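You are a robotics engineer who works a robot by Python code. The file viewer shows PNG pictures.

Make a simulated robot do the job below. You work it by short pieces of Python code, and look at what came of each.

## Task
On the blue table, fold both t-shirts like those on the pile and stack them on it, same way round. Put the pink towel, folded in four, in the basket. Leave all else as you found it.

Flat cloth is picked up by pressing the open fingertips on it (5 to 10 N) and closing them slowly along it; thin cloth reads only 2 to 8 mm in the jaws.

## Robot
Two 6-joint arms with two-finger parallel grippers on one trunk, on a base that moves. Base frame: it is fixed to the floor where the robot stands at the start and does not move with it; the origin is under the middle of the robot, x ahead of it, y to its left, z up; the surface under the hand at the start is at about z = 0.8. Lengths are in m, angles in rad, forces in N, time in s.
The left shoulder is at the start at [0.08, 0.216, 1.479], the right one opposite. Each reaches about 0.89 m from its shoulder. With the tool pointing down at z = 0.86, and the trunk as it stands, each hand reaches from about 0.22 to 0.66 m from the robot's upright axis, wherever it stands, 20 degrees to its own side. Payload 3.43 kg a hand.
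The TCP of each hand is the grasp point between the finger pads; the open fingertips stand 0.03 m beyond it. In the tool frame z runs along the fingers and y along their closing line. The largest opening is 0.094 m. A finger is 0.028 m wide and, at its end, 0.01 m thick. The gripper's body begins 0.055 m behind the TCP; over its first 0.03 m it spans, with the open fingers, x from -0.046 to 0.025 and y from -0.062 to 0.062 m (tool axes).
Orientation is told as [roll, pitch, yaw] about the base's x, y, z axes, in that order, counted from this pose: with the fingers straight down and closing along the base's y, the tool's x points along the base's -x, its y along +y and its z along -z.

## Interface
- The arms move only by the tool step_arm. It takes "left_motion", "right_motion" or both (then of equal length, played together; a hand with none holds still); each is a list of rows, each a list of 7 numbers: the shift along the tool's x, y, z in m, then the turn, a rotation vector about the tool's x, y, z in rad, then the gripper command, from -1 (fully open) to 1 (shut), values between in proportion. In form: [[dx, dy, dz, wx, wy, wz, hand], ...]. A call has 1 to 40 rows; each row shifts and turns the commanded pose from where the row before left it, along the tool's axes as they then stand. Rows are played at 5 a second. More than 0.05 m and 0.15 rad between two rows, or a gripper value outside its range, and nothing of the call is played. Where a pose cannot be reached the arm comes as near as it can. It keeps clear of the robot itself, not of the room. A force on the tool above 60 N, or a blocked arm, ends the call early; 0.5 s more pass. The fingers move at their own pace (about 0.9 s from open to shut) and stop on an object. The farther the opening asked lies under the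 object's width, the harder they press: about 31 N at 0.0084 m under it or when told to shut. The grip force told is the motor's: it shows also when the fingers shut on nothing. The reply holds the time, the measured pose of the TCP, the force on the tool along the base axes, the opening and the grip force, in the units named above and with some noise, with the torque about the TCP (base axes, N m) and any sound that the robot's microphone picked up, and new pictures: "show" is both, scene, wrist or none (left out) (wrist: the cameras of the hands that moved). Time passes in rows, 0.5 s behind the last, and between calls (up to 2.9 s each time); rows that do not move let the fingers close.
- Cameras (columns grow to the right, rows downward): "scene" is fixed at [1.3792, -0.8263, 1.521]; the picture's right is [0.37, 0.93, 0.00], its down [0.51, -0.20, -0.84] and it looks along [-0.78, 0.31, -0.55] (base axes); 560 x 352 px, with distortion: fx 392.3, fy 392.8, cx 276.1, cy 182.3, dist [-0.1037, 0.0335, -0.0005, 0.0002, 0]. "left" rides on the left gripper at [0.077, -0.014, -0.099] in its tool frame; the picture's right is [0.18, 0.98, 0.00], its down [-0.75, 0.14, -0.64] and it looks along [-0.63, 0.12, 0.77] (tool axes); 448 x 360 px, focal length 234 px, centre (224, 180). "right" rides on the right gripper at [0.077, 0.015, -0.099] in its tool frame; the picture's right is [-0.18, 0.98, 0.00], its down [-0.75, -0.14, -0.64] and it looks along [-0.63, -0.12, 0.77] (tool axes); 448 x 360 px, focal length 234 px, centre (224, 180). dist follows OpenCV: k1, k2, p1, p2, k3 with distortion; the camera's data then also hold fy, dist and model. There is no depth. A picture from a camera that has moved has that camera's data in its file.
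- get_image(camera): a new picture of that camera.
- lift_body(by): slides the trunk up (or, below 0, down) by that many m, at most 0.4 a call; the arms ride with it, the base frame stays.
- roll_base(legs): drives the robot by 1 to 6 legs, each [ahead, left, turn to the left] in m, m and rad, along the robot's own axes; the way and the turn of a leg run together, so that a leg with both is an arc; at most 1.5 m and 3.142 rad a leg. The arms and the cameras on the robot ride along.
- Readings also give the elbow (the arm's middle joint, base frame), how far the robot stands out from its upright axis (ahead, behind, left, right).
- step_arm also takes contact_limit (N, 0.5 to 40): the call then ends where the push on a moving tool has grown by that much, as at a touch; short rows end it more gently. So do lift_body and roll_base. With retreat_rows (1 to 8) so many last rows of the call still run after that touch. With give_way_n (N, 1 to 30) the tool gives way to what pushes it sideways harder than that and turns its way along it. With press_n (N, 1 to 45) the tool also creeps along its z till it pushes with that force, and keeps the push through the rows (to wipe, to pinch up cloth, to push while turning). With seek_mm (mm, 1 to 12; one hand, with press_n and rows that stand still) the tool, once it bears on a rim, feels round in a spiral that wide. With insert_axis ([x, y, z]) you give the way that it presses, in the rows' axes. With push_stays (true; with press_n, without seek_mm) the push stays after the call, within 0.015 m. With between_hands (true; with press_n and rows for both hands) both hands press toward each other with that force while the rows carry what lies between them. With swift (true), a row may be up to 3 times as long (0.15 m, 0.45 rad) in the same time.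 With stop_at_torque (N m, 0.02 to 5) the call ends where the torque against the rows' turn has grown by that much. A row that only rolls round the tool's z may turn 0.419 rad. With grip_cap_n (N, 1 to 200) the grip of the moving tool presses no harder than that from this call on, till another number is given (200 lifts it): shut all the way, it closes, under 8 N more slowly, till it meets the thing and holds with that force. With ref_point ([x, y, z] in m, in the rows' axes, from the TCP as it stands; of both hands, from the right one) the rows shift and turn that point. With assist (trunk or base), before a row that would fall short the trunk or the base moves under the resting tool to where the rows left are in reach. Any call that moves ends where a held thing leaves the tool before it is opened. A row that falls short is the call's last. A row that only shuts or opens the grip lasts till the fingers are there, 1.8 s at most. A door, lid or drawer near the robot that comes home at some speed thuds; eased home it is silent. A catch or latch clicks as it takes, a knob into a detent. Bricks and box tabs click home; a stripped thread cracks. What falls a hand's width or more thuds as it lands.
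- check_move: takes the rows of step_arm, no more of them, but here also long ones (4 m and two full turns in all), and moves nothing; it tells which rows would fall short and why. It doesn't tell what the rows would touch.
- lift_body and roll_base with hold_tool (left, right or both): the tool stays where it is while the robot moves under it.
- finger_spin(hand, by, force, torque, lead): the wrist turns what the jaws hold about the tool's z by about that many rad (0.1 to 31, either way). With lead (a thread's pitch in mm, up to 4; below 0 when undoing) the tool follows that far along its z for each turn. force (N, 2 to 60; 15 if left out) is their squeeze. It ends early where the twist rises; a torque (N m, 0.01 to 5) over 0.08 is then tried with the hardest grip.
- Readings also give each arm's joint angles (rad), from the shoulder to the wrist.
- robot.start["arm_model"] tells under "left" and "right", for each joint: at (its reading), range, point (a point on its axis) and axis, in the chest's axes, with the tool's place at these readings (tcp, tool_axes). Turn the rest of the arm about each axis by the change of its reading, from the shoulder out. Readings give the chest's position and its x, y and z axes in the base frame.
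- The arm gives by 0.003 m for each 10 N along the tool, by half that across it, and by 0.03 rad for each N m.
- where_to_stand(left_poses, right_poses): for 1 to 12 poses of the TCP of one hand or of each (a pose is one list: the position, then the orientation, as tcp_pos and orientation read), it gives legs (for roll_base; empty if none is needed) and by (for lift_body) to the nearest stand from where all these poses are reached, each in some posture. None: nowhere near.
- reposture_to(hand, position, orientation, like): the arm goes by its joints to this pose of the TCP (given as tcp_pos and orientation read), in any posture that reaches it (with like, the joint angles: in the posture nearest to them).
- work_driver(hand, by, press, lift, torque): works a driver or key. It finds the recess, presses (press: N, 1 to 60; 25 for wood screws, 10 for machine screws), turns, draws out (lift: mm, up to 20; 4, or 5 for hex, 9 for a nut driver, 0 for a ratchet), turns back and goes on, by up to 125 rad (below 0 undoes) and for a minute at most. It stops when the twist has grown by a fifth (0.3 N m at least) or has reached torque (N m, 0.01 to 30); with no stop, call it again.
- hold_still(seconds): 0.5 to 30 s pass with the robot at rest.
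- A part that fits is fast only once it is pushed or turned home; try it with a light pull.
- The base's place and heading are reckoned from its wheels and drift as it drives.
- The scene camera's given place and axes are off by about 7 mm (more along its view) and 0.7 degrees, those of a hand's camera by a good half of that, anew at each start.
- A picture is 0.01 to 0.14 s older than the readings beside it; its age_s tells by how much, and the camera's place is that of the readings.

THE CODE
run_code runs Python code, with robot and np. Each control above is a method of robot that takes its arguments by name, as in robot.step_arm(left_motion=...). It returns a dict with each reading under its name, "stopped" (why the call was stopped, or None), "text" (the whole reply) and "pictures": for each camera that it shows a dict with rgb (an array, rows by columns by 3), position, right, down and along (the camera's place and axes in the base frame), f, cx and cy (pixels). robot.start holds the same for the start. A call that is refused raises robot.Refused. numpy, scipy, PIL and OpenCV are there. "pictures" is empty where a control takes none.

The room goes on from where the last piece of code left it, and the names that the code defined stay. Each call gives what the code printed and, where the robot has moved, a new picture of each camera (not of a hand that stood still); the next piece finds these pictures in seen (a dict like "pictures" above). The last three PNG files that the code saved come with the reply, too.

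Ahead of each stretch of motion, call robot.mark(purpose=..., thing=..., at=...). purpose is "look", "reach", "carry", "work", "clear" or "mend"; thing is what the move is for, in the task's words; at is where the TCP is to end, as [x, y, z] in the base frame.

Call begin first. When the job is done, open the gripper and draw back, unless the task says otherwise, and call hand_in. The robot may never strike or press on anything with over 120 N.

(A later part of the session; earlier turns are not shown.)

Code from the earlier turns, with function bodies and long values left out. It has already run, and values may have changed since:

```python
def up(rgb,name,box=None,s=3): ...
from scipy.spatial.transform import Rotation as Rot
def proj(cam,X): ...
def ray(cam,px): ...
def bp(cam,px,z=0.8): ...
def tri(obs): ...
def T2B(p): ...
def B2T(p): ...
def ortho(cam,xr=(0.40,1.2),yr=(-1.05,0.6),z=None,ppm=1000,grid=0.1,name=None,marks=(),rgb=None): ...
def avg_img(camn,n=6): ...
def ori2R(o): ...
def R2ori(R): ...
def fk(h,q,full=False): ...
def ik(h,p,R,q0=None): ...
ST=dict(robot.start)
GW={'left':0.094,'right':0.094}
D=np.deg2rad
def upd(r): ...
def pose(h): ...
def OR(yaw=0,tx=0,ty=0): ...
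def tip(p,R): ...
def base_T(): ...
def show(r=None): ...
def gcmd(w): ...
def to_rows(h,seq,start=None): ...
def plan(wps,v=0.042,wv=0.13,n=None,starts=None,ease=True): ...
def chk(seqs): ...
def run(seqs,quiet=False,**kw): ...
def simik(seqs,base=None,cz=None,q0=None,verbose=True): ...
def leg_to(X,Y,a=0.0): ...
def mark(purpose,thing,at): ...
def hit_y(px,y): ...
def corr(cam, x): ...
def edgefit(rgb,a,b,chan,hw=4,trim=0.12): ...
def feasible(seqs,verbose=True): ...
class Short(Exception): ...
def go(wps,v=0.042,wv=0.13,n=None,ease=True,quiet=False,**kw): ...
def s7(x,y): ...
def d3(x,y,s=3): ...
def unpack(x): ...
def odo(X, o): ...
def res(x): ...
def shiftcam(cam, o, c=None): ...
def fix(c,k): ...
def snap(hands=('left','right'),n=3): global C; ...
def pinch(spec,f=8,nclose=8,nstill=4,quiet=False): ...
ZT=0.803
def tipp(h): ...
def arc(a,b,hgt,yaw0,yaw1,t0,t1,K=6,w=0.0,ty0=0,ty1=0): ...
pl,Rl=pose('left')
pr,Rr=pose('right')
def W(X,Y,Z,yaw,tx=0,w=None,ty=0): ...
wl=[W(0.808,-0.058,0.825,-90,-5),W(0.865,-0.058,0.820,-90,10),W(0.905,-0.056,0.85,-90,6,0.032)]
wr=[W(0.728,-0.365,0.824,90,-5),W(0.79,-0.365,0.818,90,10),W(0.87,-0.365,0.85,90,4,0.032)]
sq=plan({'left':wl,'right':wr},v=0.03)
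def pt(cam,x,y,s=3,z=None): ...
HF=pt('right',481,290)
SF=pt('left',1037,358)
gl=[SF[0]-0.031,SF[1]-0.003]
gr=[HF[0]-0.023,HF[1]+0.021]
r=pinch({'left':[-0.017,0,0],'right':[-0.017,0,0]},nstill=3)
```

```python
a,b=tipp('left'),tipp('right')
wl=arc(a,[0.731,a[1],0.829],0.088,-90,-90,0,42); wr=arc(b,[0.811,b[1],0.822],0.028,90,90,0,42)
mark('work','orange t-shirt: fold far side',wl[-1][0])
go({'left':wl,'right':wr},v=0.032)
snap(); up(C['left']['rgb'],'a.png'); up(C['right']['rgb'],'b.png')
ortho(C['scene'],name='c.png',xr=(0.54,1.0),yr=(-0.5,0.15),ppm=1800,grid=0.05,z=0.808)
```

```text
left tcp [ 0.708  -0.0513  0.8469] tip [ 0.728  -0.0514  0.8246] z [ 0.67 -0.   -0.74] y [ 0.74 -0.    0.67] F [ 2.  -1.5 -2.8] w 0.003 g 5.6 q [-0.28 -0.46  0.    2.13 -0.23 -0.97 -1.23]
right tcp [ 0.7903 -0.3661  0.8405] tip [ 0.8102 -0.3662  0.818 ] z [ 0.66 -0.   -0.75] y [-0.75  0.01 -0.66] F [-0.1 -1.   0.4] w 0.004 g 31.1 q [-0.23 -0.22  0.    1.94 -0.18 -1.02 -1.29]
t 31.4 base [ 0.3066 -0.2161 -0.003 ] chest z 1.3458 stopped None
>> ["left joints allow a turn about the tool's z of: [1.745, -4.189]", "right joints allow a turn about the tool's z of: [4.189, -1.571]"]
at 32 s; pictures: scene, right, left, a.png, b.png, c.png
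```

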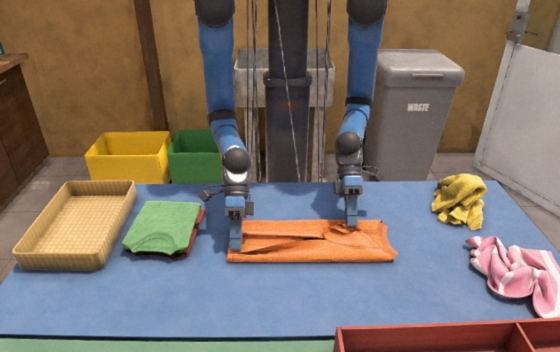

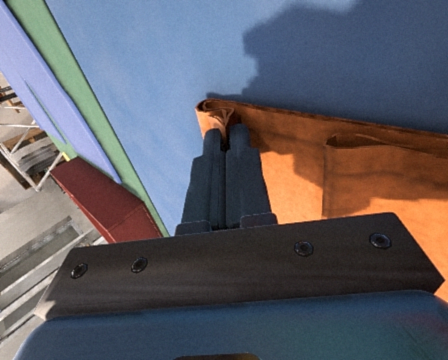

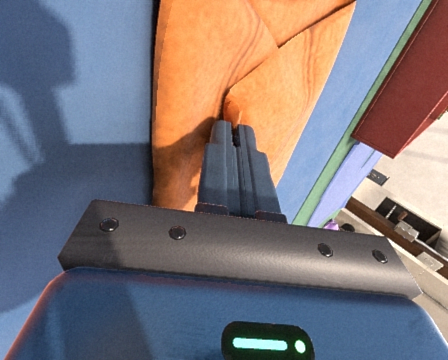

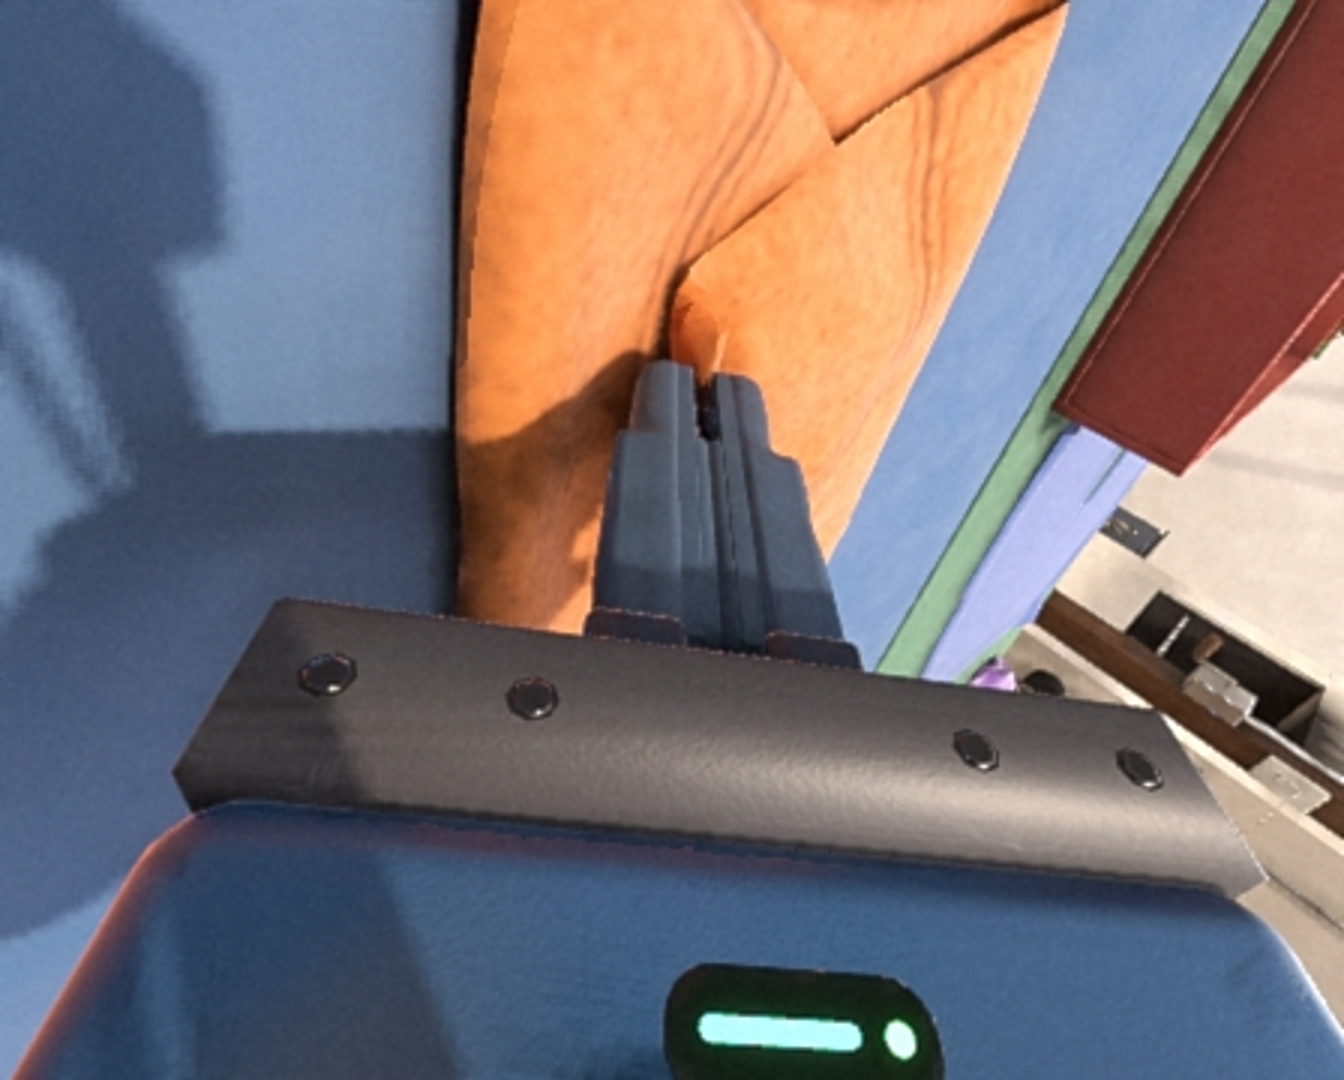

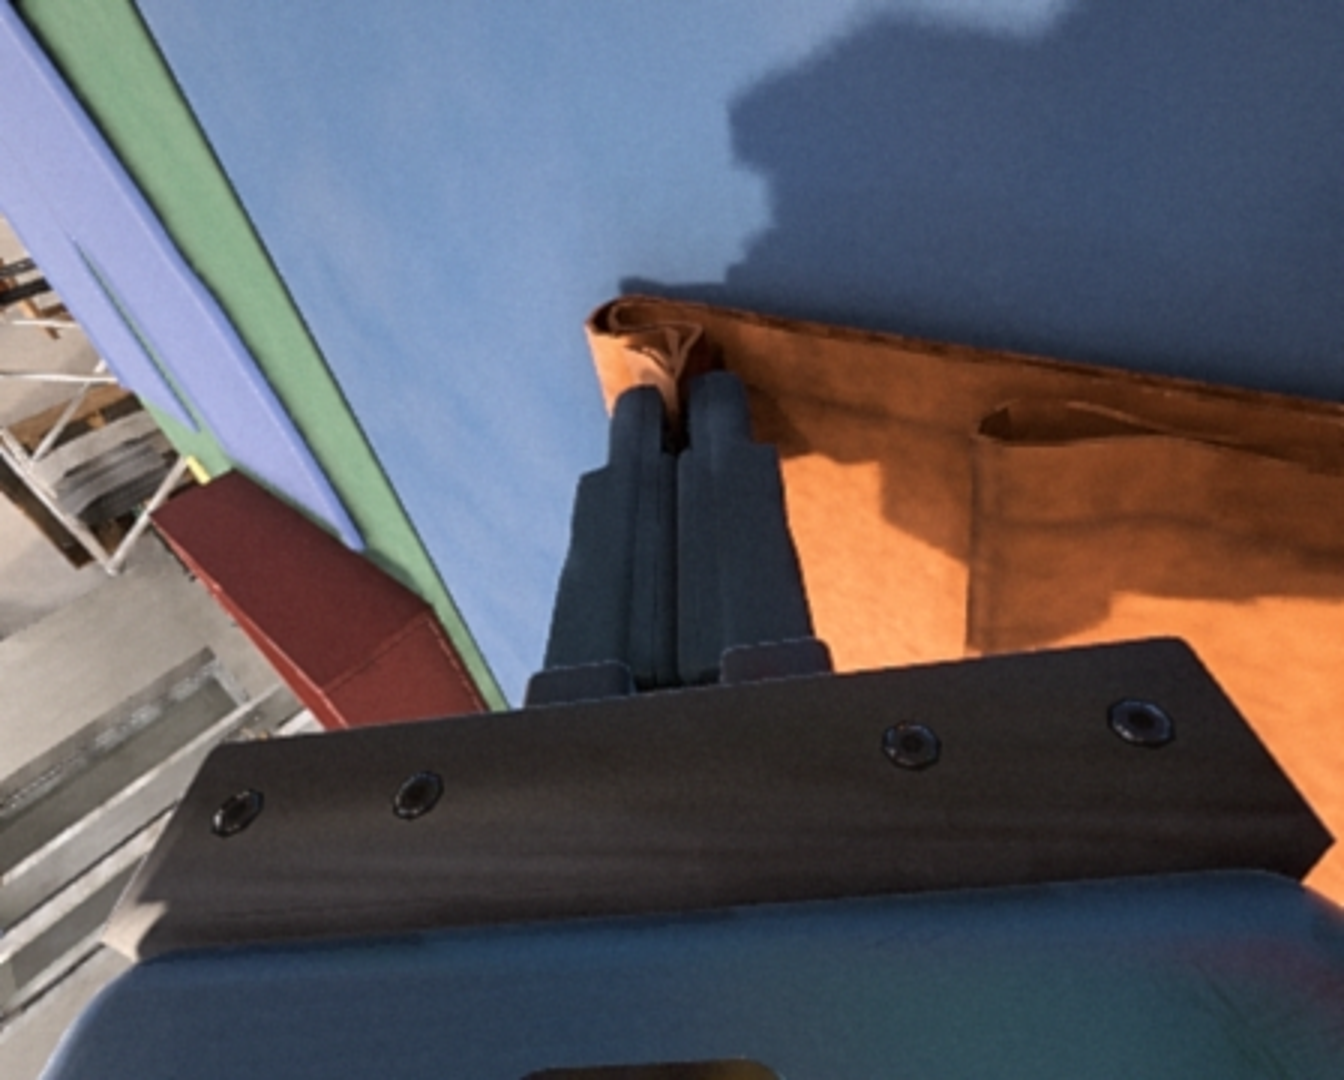

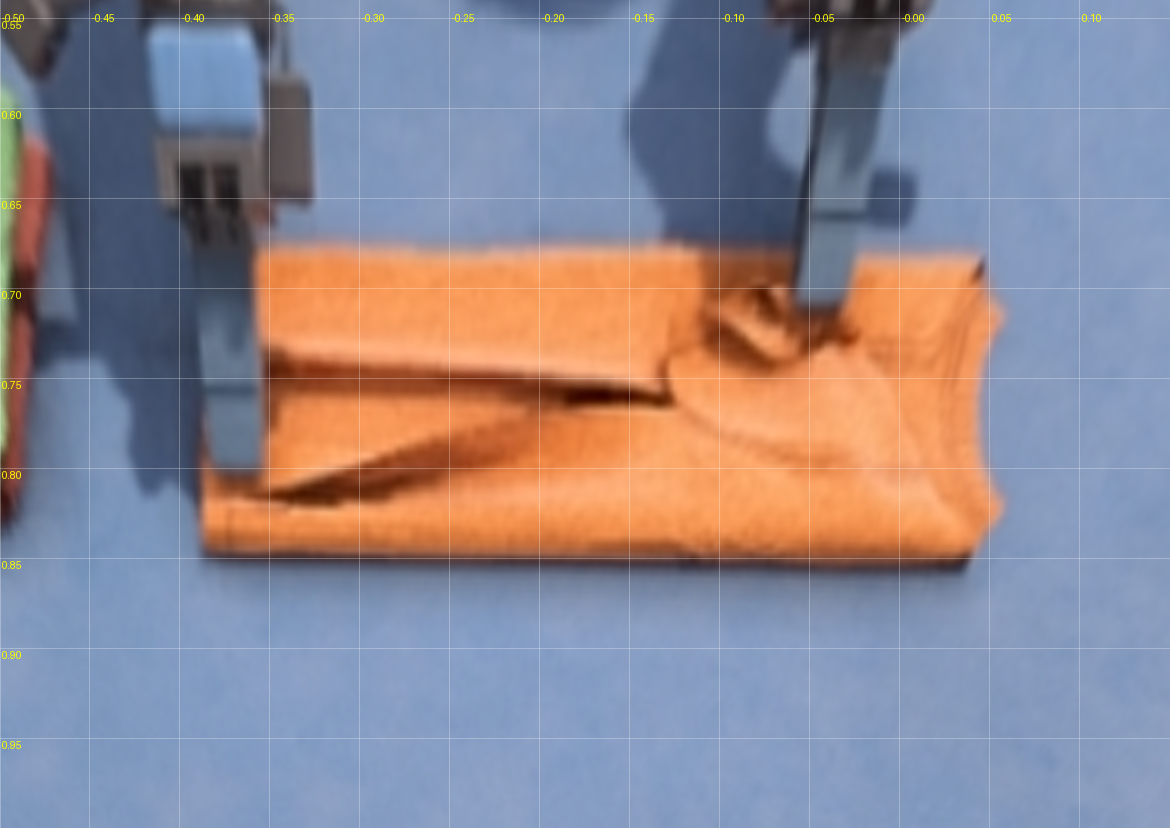

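```python
wl=[W(0.726,-0.0514,0.833,-90,36,0.018),W(0.716,-0.0514,0.836,-90,22,0.028),W(0.682,-0.0514,0.832,-90,10,0.028),W(0.655,-0.04,0.885,-90,20,0.032)]
wr=[W(0.809,-0.366,0.826,90,36,0.018),W(0.80,-0.366,0.828,90,20,0.028),W(0.768,-0.366,0.824,90,4,0.028),W(0.75,-0.34,0.88,75,15,0.032)]
mark('clear','orange t-shirt',wl[-1][0])
go({'left':wl,'right':wr},v=0.025,wv=0.11)
snap(); up(C['left']['rgb'],'a.png'); up(C['right']['rgb'],'b.png')
ortho(C['scene'],name='c.png',xr=(0.54,1.0),yr=(-0.5,0.15),ppm=1800,grid=0.05,z=0.808)
```

```text
left tcp [ 0.6454 -0.0399  0.9134] tip [ 0.6556 -0.0399  0.8852] z [ 0.34 -0.   -0.94] y [ 0.94 -0.    0.34] F [ 2.3  0.5 -1.6] w 0.03 g 0.1 q [-0.22 -0.4   0.    2.43 -0.08 -1.69 -1.37]
right tcp [ 0.7413 -0.3409  0.9089] tip [ 0.7492 -0.3408  0.88  ] z [ 0.26  0.   -0.96] y [-0.93  0.26 -0.25] F [ 0.7 -0.6 -1.4] w 0.0317 g 0.0 q [-0.28 -0.05  0.    2.13 -0.07 -1.83 -1.06]
t 34.3 base [ 0.3066 -0.2161 -0.003 ] chest z 1.3458 stopped None
>> ["left joints allow a turn about the tool's z of: [1.571, -4.363]", "right joints allow a turn about the tool's z of: [4.014, -1.92]"]
at 34 s; pictures: scene, right, left, a.png, b.png, c.png
```

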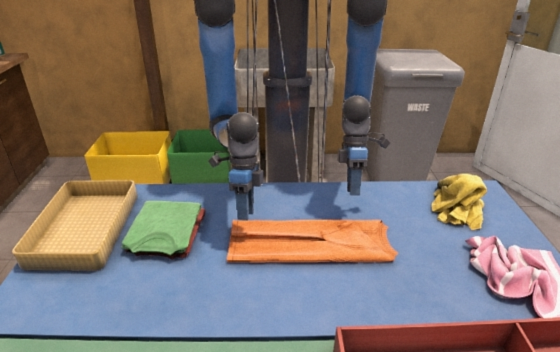

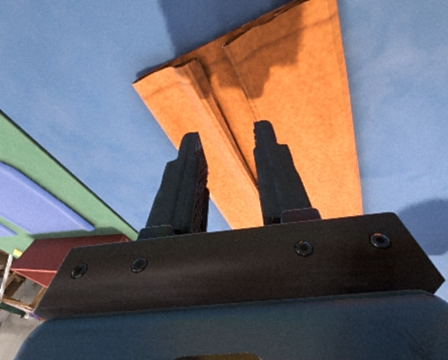

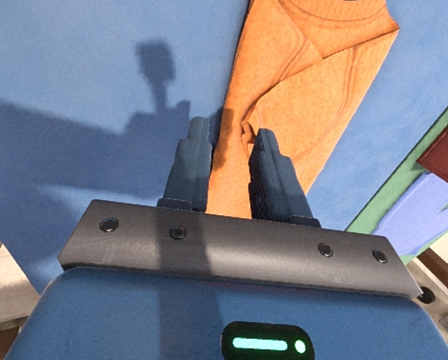

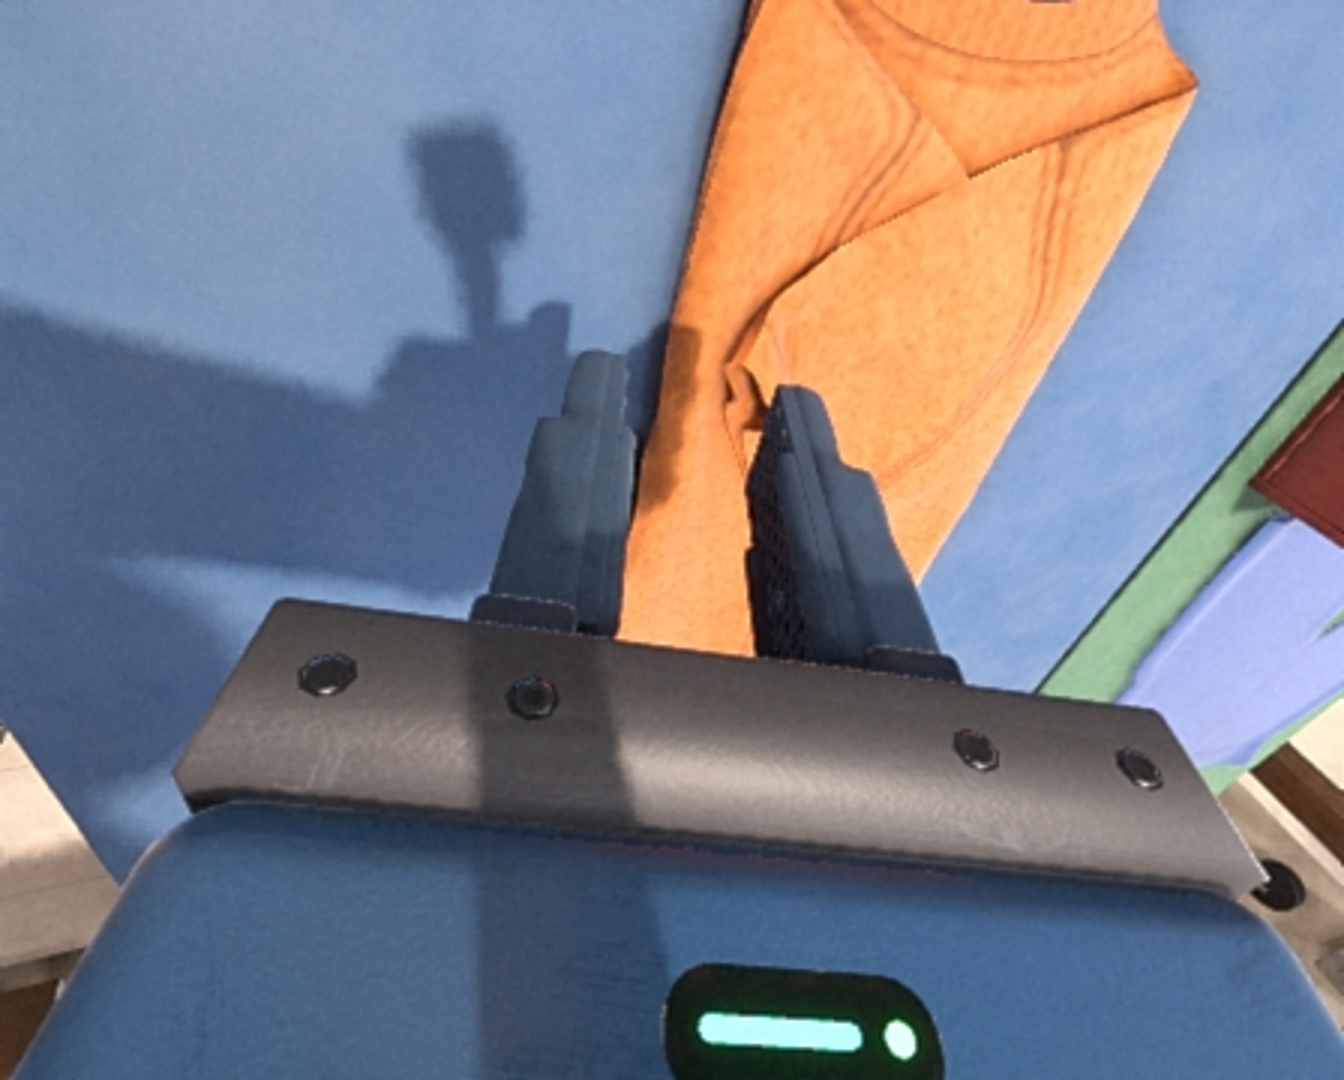

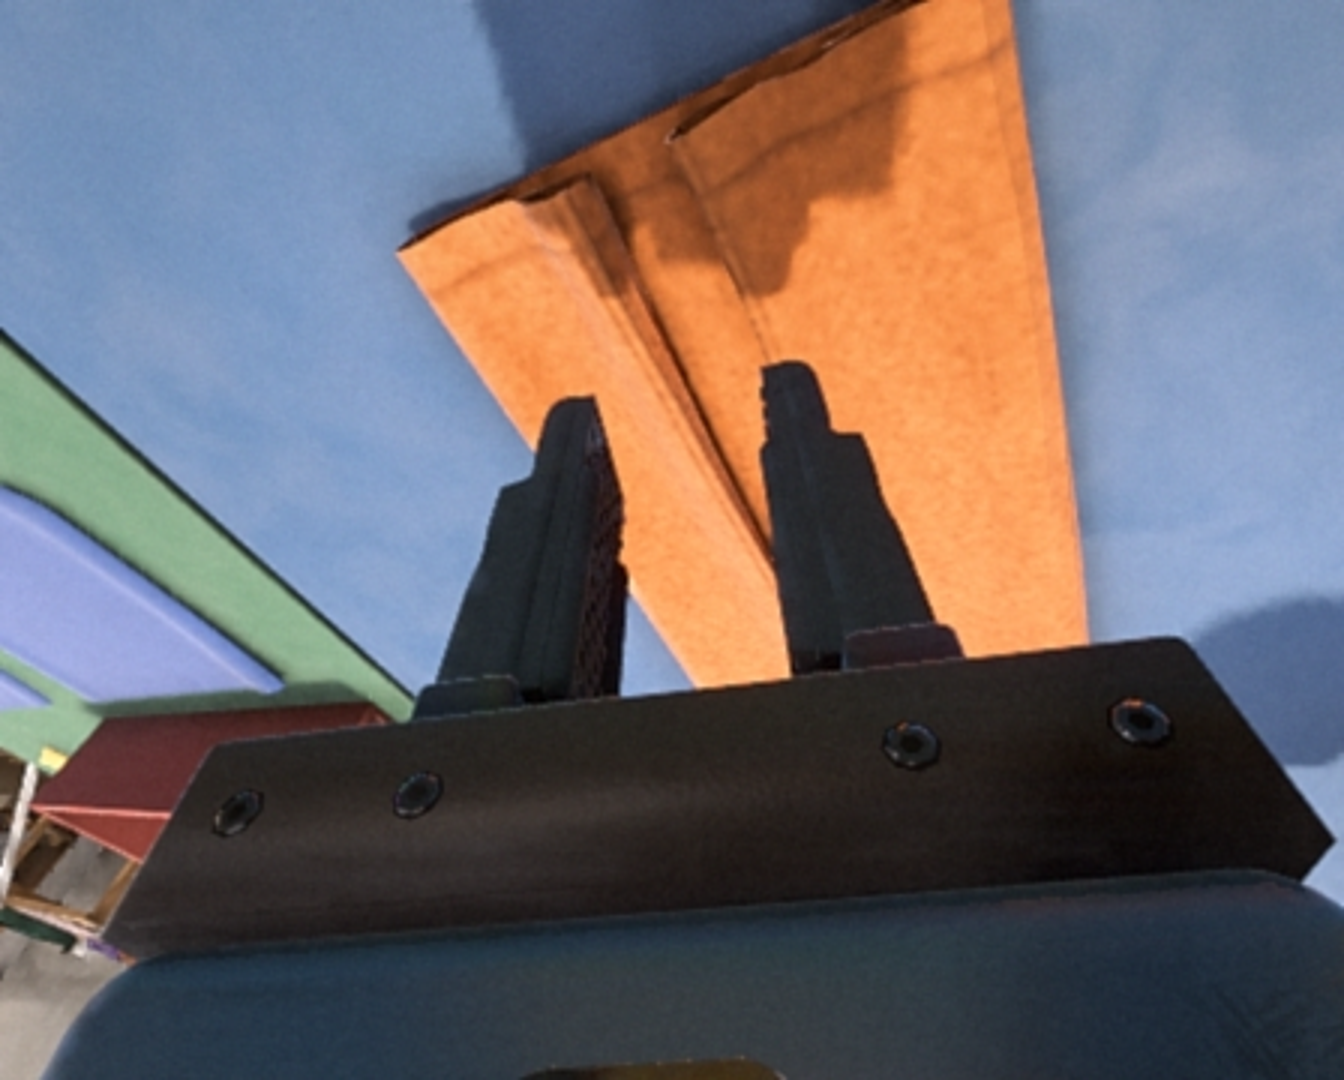

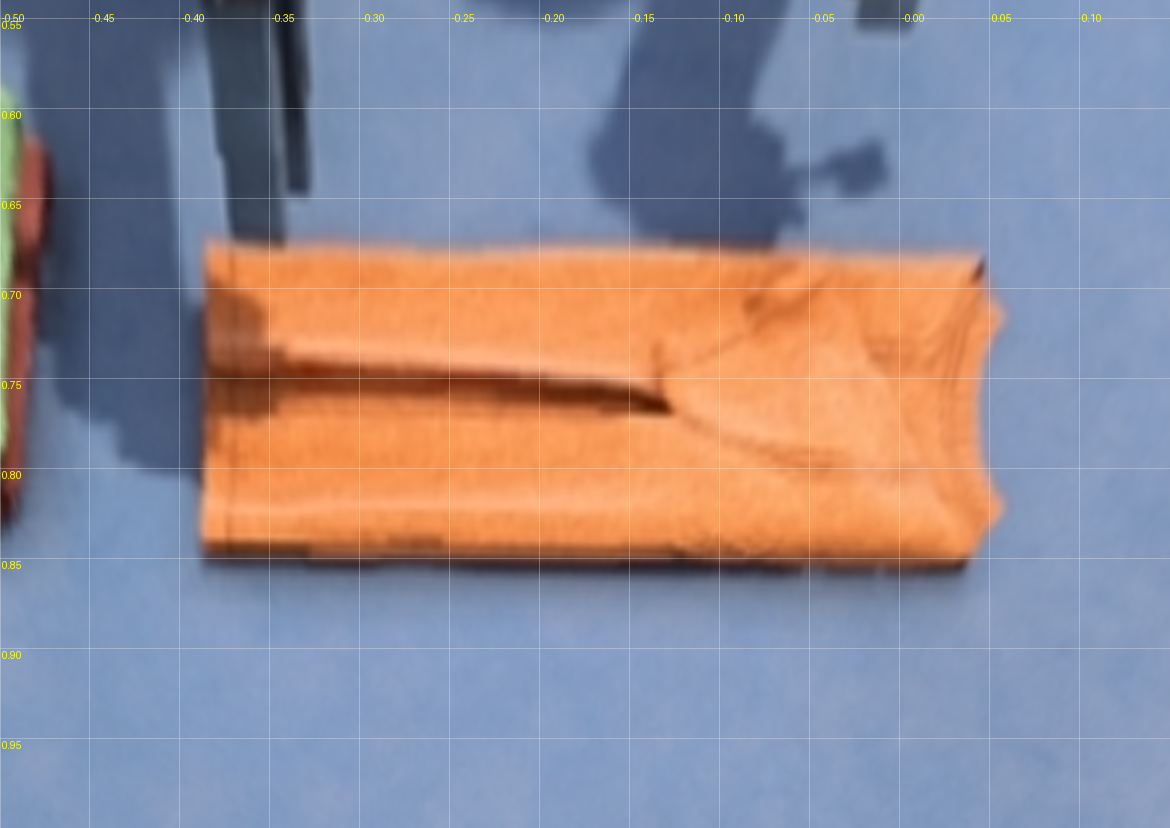

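```python
def segd(a,b,c,d):
    s=np.linspace(0,1,12)[:,None]; A=a+(b-a)*s; B=c+(d-c)*s
    return np.linalg.norm(A[:,None]-B[None],axis=2).min()
def caps(h,q):
    p,R,pts=fk(h,q,True); z=R[:,2]
    cam=p+R@np.array([0.077,0.015*(1 if h=='right' else -1),-0.099])
    g=p-0.07*z
    return [('up',pts[1],pts[3],0.05),('fore',pts[3],pts[4],0.048),('fore2',pts[4],pts[5],0.045),('wr',pts[5],p-0.11*z,0.042),
            ('body',g-0.045*R[:,1]-0.01*R[:,0],g+0.045*R[:,1]-0.01*R[:,0],0.034),('fing',p-0.05*z,p+0.02*z,0.02),('cam',cam,p-0.14*z,0.024)]
def clear(ql,qr):
    return min((segd(a[1],a[2],b[1],b[2])-a[3]-b[3],a[0],b[0]) for a in caps('left',ql) for b in caps('right',qr))
def TILT(yaw,about_closing):   # lean about the hand's own closing line; + puts the wrist on the camera's side
    return OR(yaw)@Rot.from_euler('y',D(-about_closing)).as_matrix()
print(TILT(0,30)[:,2])
def ikT(h,tp,R,base=None,cz=None,q0=None):
    bx,by,ba=base_T() if base is None else base; cz=ST['chest position'][2] if cz is None else cz
    Rb=Rot.from_euler('z',ba).as_matrix()
    return ik(h,Rb.T@(tip(tp,R)-[bx,by,cz]),Rb.T@R,ST[h+'_joint angles'] if q0 is None else q0)
for by in (-0.216,-0.1,0.0,0.1):
  for cz in (1.346,1.42,1.479):
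    out=[]
    for (yl,tl,yr,tr) in ((180,0,0,30),(0,0,0,30),(-20,15,20,30),(-45,25,45,30)):
        ql,el=ikT('left',[0.825,0.02,0.803],TILT(yl if yl!=180 else -170,tl),(0.3066,by,0),cz); qr,er=ikT('right',[0.705,0.02,0.803],TILT(yr,tr),(0.3066,by,0),cz)
        c=clear(ql,qr); out.append('%.3f %s/%s e%.3f'%(c[0],c[1],c[2],max(el,er)))
    print(by,cz,out)
```

```text
[ 0.5        0.        -0.8660254]
-0.216 1.346 ['-0.080 fore/fore2 e0.004', '-0.080 fore/fore2 e0.000', '-0.048 fore2/wr e0.000', '0.014 body/body e0.000']
-0.216 1.42 ['-0.055 fore/fore2 e0.004', '-0.055 fore/fore2 e0.000', '-0.043 fore2/fore2 e0.000', '0.014 body/body e0.000']
-0.216 1.479 ['-0.026 fore/fore2 e0.003', '-0.025 fore/fore2 e0.000', '-0.021 fore2/fore2 e0.000', '0.014 body/body e0.000']
-0.1 1.346 ['-0.041 fore/wr e0.000', '-0.041 fore/wr e0.000', '-0.001 fore2/wr e0.000', '0.014 body/body e0.000']
-0.1 1.42 ['-0.029 fore/fore2 e0.000', '-0.029 fore/fore2 e0.000', '0.005 cam/body e0.000', '0.014 body/body e0.000']
-0.1 1.479 ['0.005 fore/fore2 e0.000', '0.005 fore/fore2 e0.000', '0.005 cam/body e0.000', '0.014 body/body e0.000']
0.0 1.346 ['0.003 fore/wr e0.000', '0.003 fore/wr e0.000', '0.005 cam/body e0.000', '0.014 body/body e0.000']
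0.0 1.42 ['0.014 fore/fore2 e0.000', '0.014 fore/fore2 e0.000', '0.005 cam/body e0.000', '0.014 body/body e0.000']
0.0 1.479 ['0.043 fore/fore2 e0.000', '0.034 cam/body e0.000', '0.005 cam/body e0.000', '0.014 body/body e0.000']
0.1 1.346 ['0.042 fore/fore2 e0.000', '0.034 cam/body e0.000', '0.005 cam/body e0.000', '0.014 body/body e0.000']
0.1 1.42 ['0.058 fore/fore2 e0.000', '0.034 cam/body e0.000', '0.005 cam/body e0.000', '0.014 body/body e0.000']
0.1 1.479 ['0.073 body/body e0.004', '0.032 cam/body e0.004', '0.005 cam/body e0.000', '0.014 body/body e0.000']
at 34 s; pictures: none, as the robot has not moved
```

```python
print('near flap corner',pt('right',672,137,z=0.812).round(4),'far flap',pt('right',595,180,z=0.808).round(4),'far roll',pt('right',397,251,z=0.81).round(4),'hem base',pt('right',640,122,z=0.803).round(4))
def mincl(sq):
    n=len(next(iter(sq.values()))); qs=simik(sq,verbose=False)
    for h in('left','right'):
        if h not in qs: qs[h]=[np.array(ST[h+'_joint angles'])]*n
    return min(clear(a,b)+(i,) for i,(a,b) in enumerate(zip(qs['left'],qs['right'])))
wl=[W(0.71,-0.18,0.885,-50,12,0.03),W(0.762,-0.34,0.865,-8,0,0.03),W(0.765,-0.366,0.835,0,0,0.03)]
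wr=[W(0.64,-0.41,0.895,45,15,0.04),W(0.57,-0.45,0.90,10,15,0.04),W(0.565,-0.452,0.90,5,15,0.04)]
sq=plan({'left':wl,'right':wr}); simik(sq); print(mincl(sq))
mark('reach','orange t-shirt hem',wl[-1][0])
if feasible(sq): run(sq)
snap(); up(C['left']['rgb'],'a.png'); up(C['right']['rgb'],'b.png')
ortho(C['left'],name='c.png',xr=(0.66,0.88),yr=(-0.48,-0.24),ppm=4000,grid=0.02,z=0.805)
```

```text
near flap corner [ 0.751  -0.3828  0.812 ] far flap [ 0.7765 -0.3808  0.808 ] far roll [ 0.8455 -0.3869  0.81  ] hem base [ 0.7605 -0.3875  0.803 ]
left n 14 maxerr 0.0000 at 12 maxdq [0.09 0.08 0.13 0.03 0.08 0.2 ] qmin [-0.77 -0.37  1.26 -0.14 -1.97 -1.27] qmax [-0.26  0.5   2.41  0.   -1.72  0.77]
right n 14 maxerr 0.0200 at 13 maxdq [0.05 0.06 0.08 0.01 0.02 0.07] qmin [-0.28 -0.59  2.18 -0.07 -1.85 -1.01] qmax [ 0.17 -0.08  2.56  0.05 -1.73 -0.25]
(np.float64(0.07789867957904523), 'cam', 'body', 13)
check: right hand would fall short: row 10, 11, 12 (row 10: joint 3 at its end (1 is at the shoulder); short by 0.015 m and 0.105 rad; the last pose is in reach with the trunk moved by 0.05 m; with assist the robot looks for a place from which the rows are in reach)
at 34 s; pictures: scene, a.png, b.png, c.png
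```

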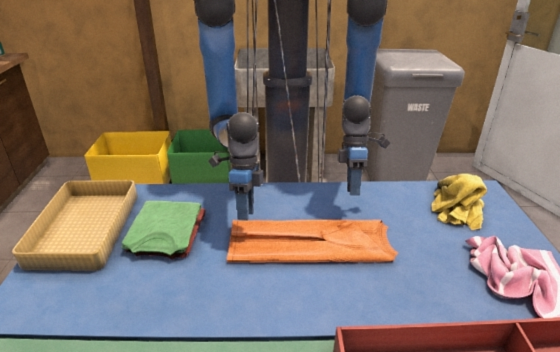

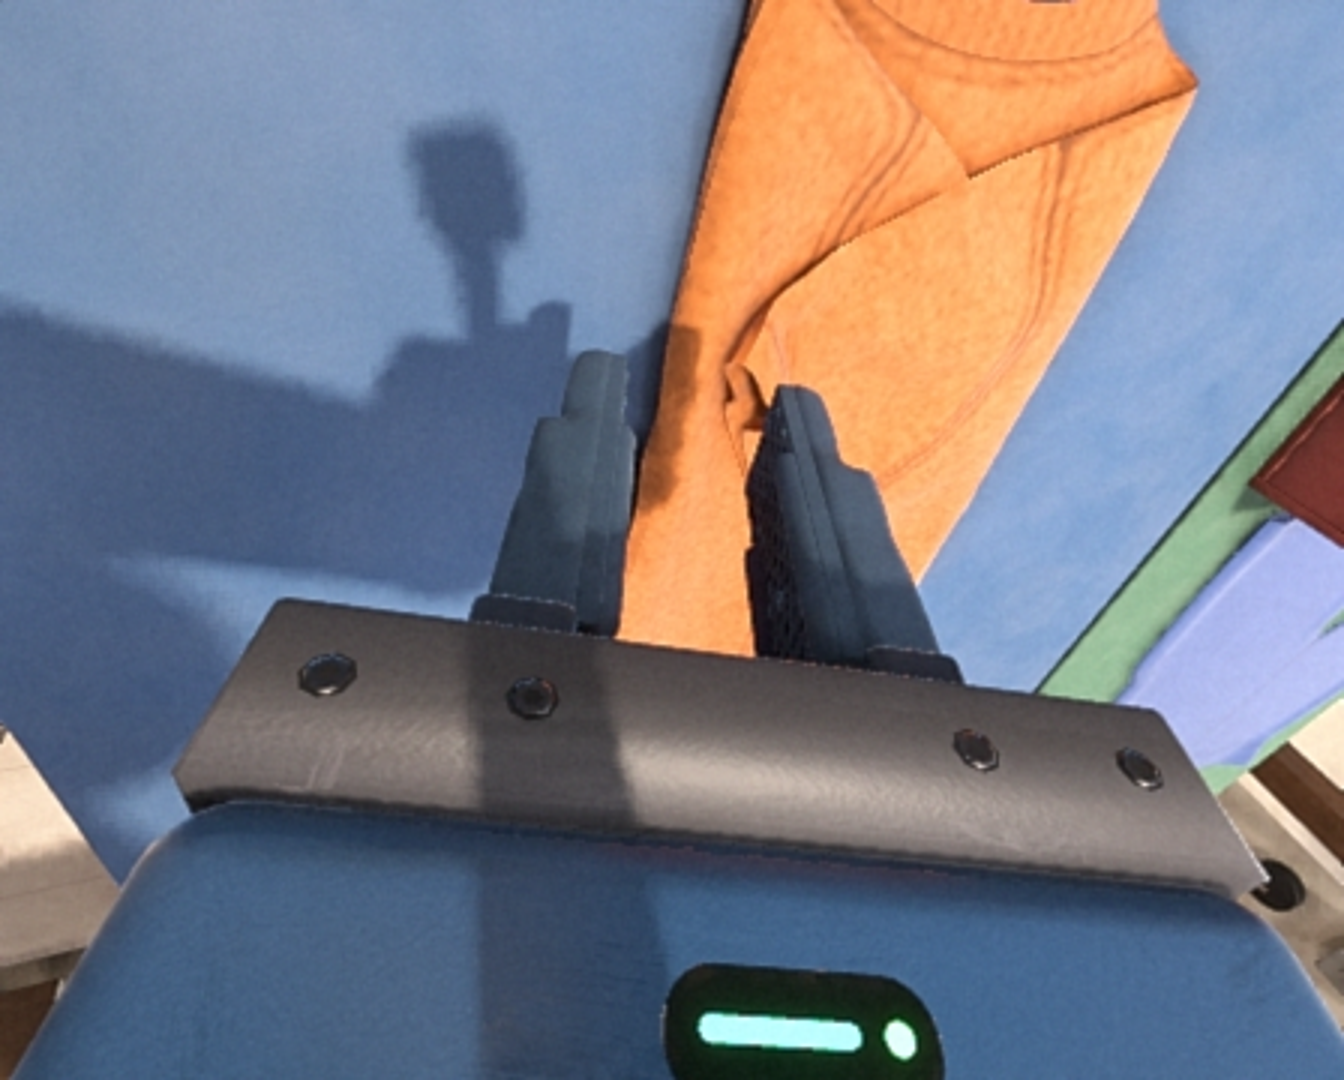

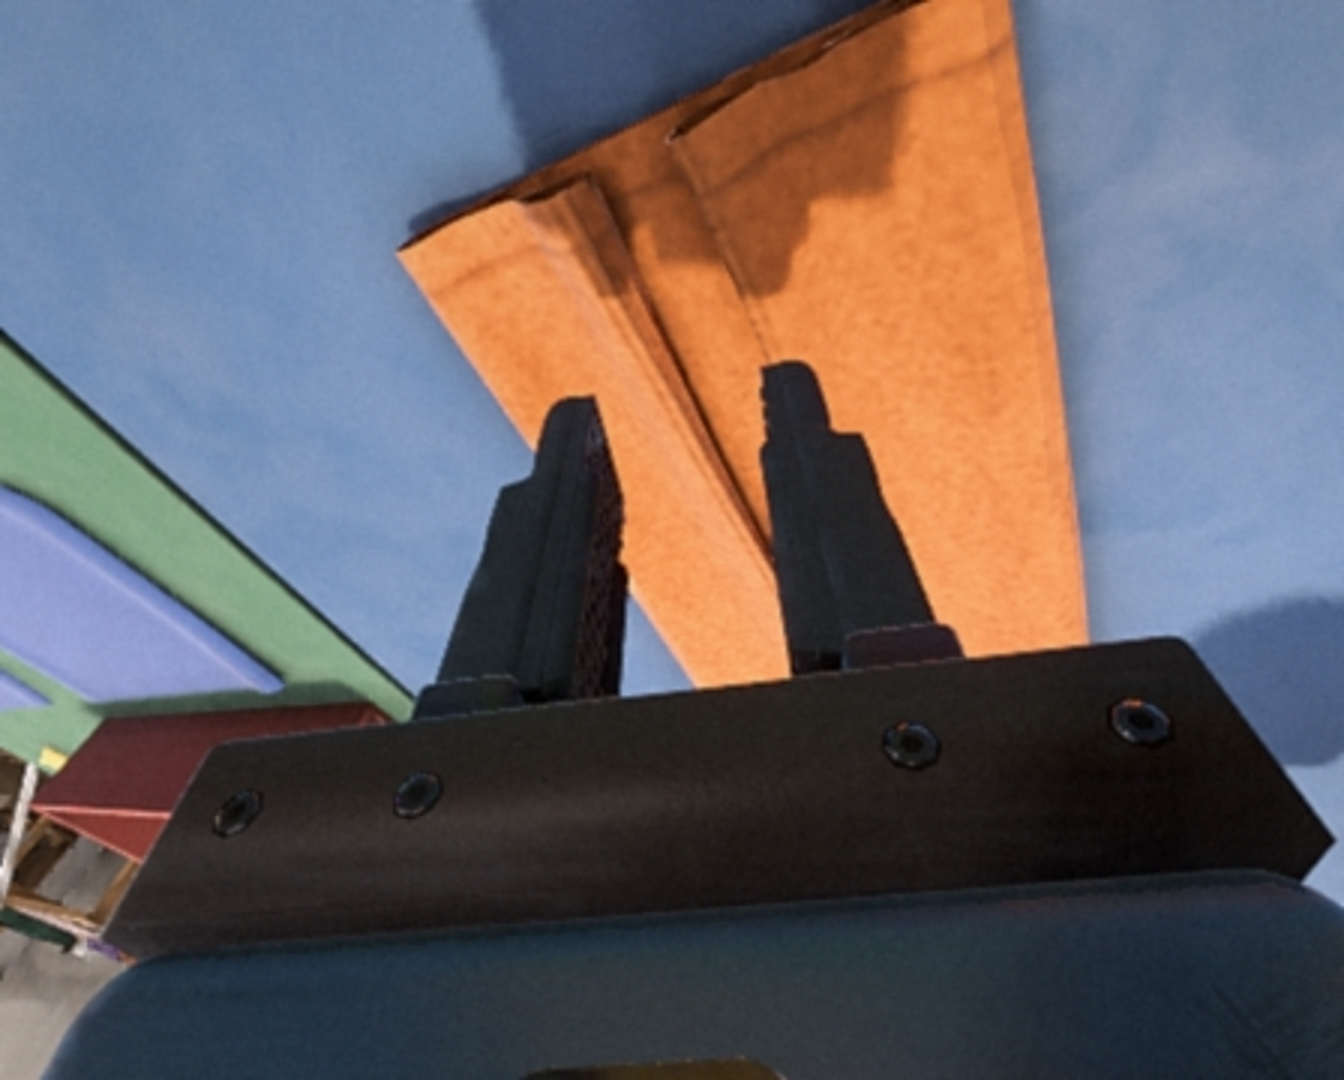

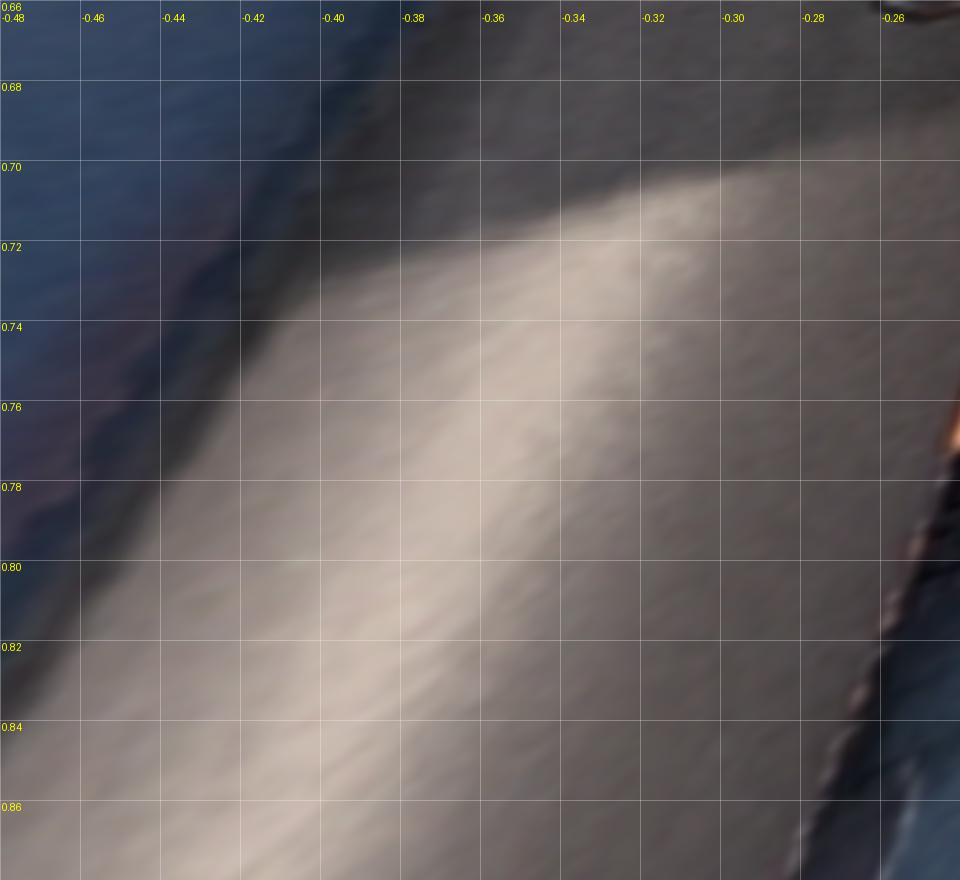

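```python
wl=[W(0.71,-0.18,0.885,-50,12,0.032),W(0.762,-0.34,0.86,-8,0,0.032),W(0.765,-0.363,0.83,0,0,0.032),W(0.765,-0.363,0.812,0,0,0.032)]
wr=[W(0.68,-0.45,0.895,45,15,0.04),W(0.645,-0.54,0.895,12,15,0.04),W(0.64,-0.55,0.895,5,15,0.04),(None,None,None)]
sq=plan({'left':wl,'right':wr}); simik(sq); print(mincl(sq))
mark('reach','orange t-shirt hem',wl[-1][0])
if feasible(sq):
    run(sq)
    def pinch(spec,f=8,nclose=7,nstill=3,quiet=False,wend=0.012):
        sq={}
        for h,sh in spec.items():
            p,R=pose(h); w0=GW[h]; sh=np.asarray(sh,float)
            s=[(p,R,w0)]*nstill
            ws=list(np.linspace(w0,wend,nclose)[1:])+[0,0,0]
            for i,w in enumerate(ws):
                b=float(np.clip((i+0.5)/(nclose+0.5),0,1)); s.append((p+b*sh,R,w))
            sq[h]=s
        return run(sq,press_n=f,quiet=quiet)
    pinch({'left':[0,0.013,0]},nstill=4)
snap(); up(C['left']['rgb'],'a.png'); up(C['right']['rgb'],'b.png')
```

```text
left n 15 maxerr 0.0000 at 12 maxdq [0.09 0.08 0.13 0.03 0.09 0.2 ] qmin [-0.76 -0.37  1.2  -0.14 -1.97 -1.27] qmax [-0.26  0.49  2.42  0.   -1.7   0.76]
right n 15 maxerr 0.0000 at 8 maxdq [0.07 0.05 0.06 0.02 0.01 0.05] qmin [-0.27 -0.28  2.17 -0.07 -1.89 -1.02] qmax [ 0.54 -0.07  2.4   0.14 -1.84 -0.57]
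(np.float64(0.09036286199869292), 'cam', 'body', 13)
left tcp [ 0.7652 -0.3625  0.8405] tip [ 0.7649 -0.3623  0.8105] z [-0.01  0.01 -1.  ] y [-0.    1.    0.01] F [ 1.1 -1.5 -2.3] w 0.03 g 0.1 q [-0.77  0.51  0.    1.17 -0.   -1.69  0.77]
right tcp [ 0.6338 -0.5495  0.925 ] tip [ 0.6414 -0.5495  0.896 ] z [ 0.26 -0.   -0.97] y [-0.08  1.   -0.02] F [-0.5  0.3 -0.5] w 0.0386 g 0.1 q [ 0.56 -0.26  0.    2.39  0.14 -1.91 -0.58]
t 37.8 base [ 0.3066 -0.2161 -0.003 ] chest z 1.3458 stopped None
>> ["left joints allow a turn about the tool's z of: [3.665, -2.094]", "right joints allow a turn about the tool's z of: [3.491, -2.269]"]
left tcp [ 0.7659 -0.3521  0.8334] tip [ 0.766  -0.3522  0.8034] z [ 0. -0. -1.] y [-0.  1. -0.] F [-0.9 -3.1  8.3] w 0.004 g 30.8 q [-0.75  0.48  0.    1.2   0.   -1.67  0.76]
right tcp [ 0.6329 -0.5495  0.9253] tip [ 0.6406 -0.5495  0.8963] z [ 0.26  0.   -0.97] y [-0.09  1.   -0.02] F [ 1.2 -0.7 -0.6] w 0.0386 g 0.1 q [ 0.56 -0.26  0.    2.39  0.14 -1.91 -0.58]
t 40.9 base [ 0.3066 -0.2161 -0.003 ] chest z 1.3458 stopped None
>> ["left joints allow a turn about the tool's z of: [3.665, -2.269]"]
at 41 s; pictures: scene, right, left, a.png, b.png
```

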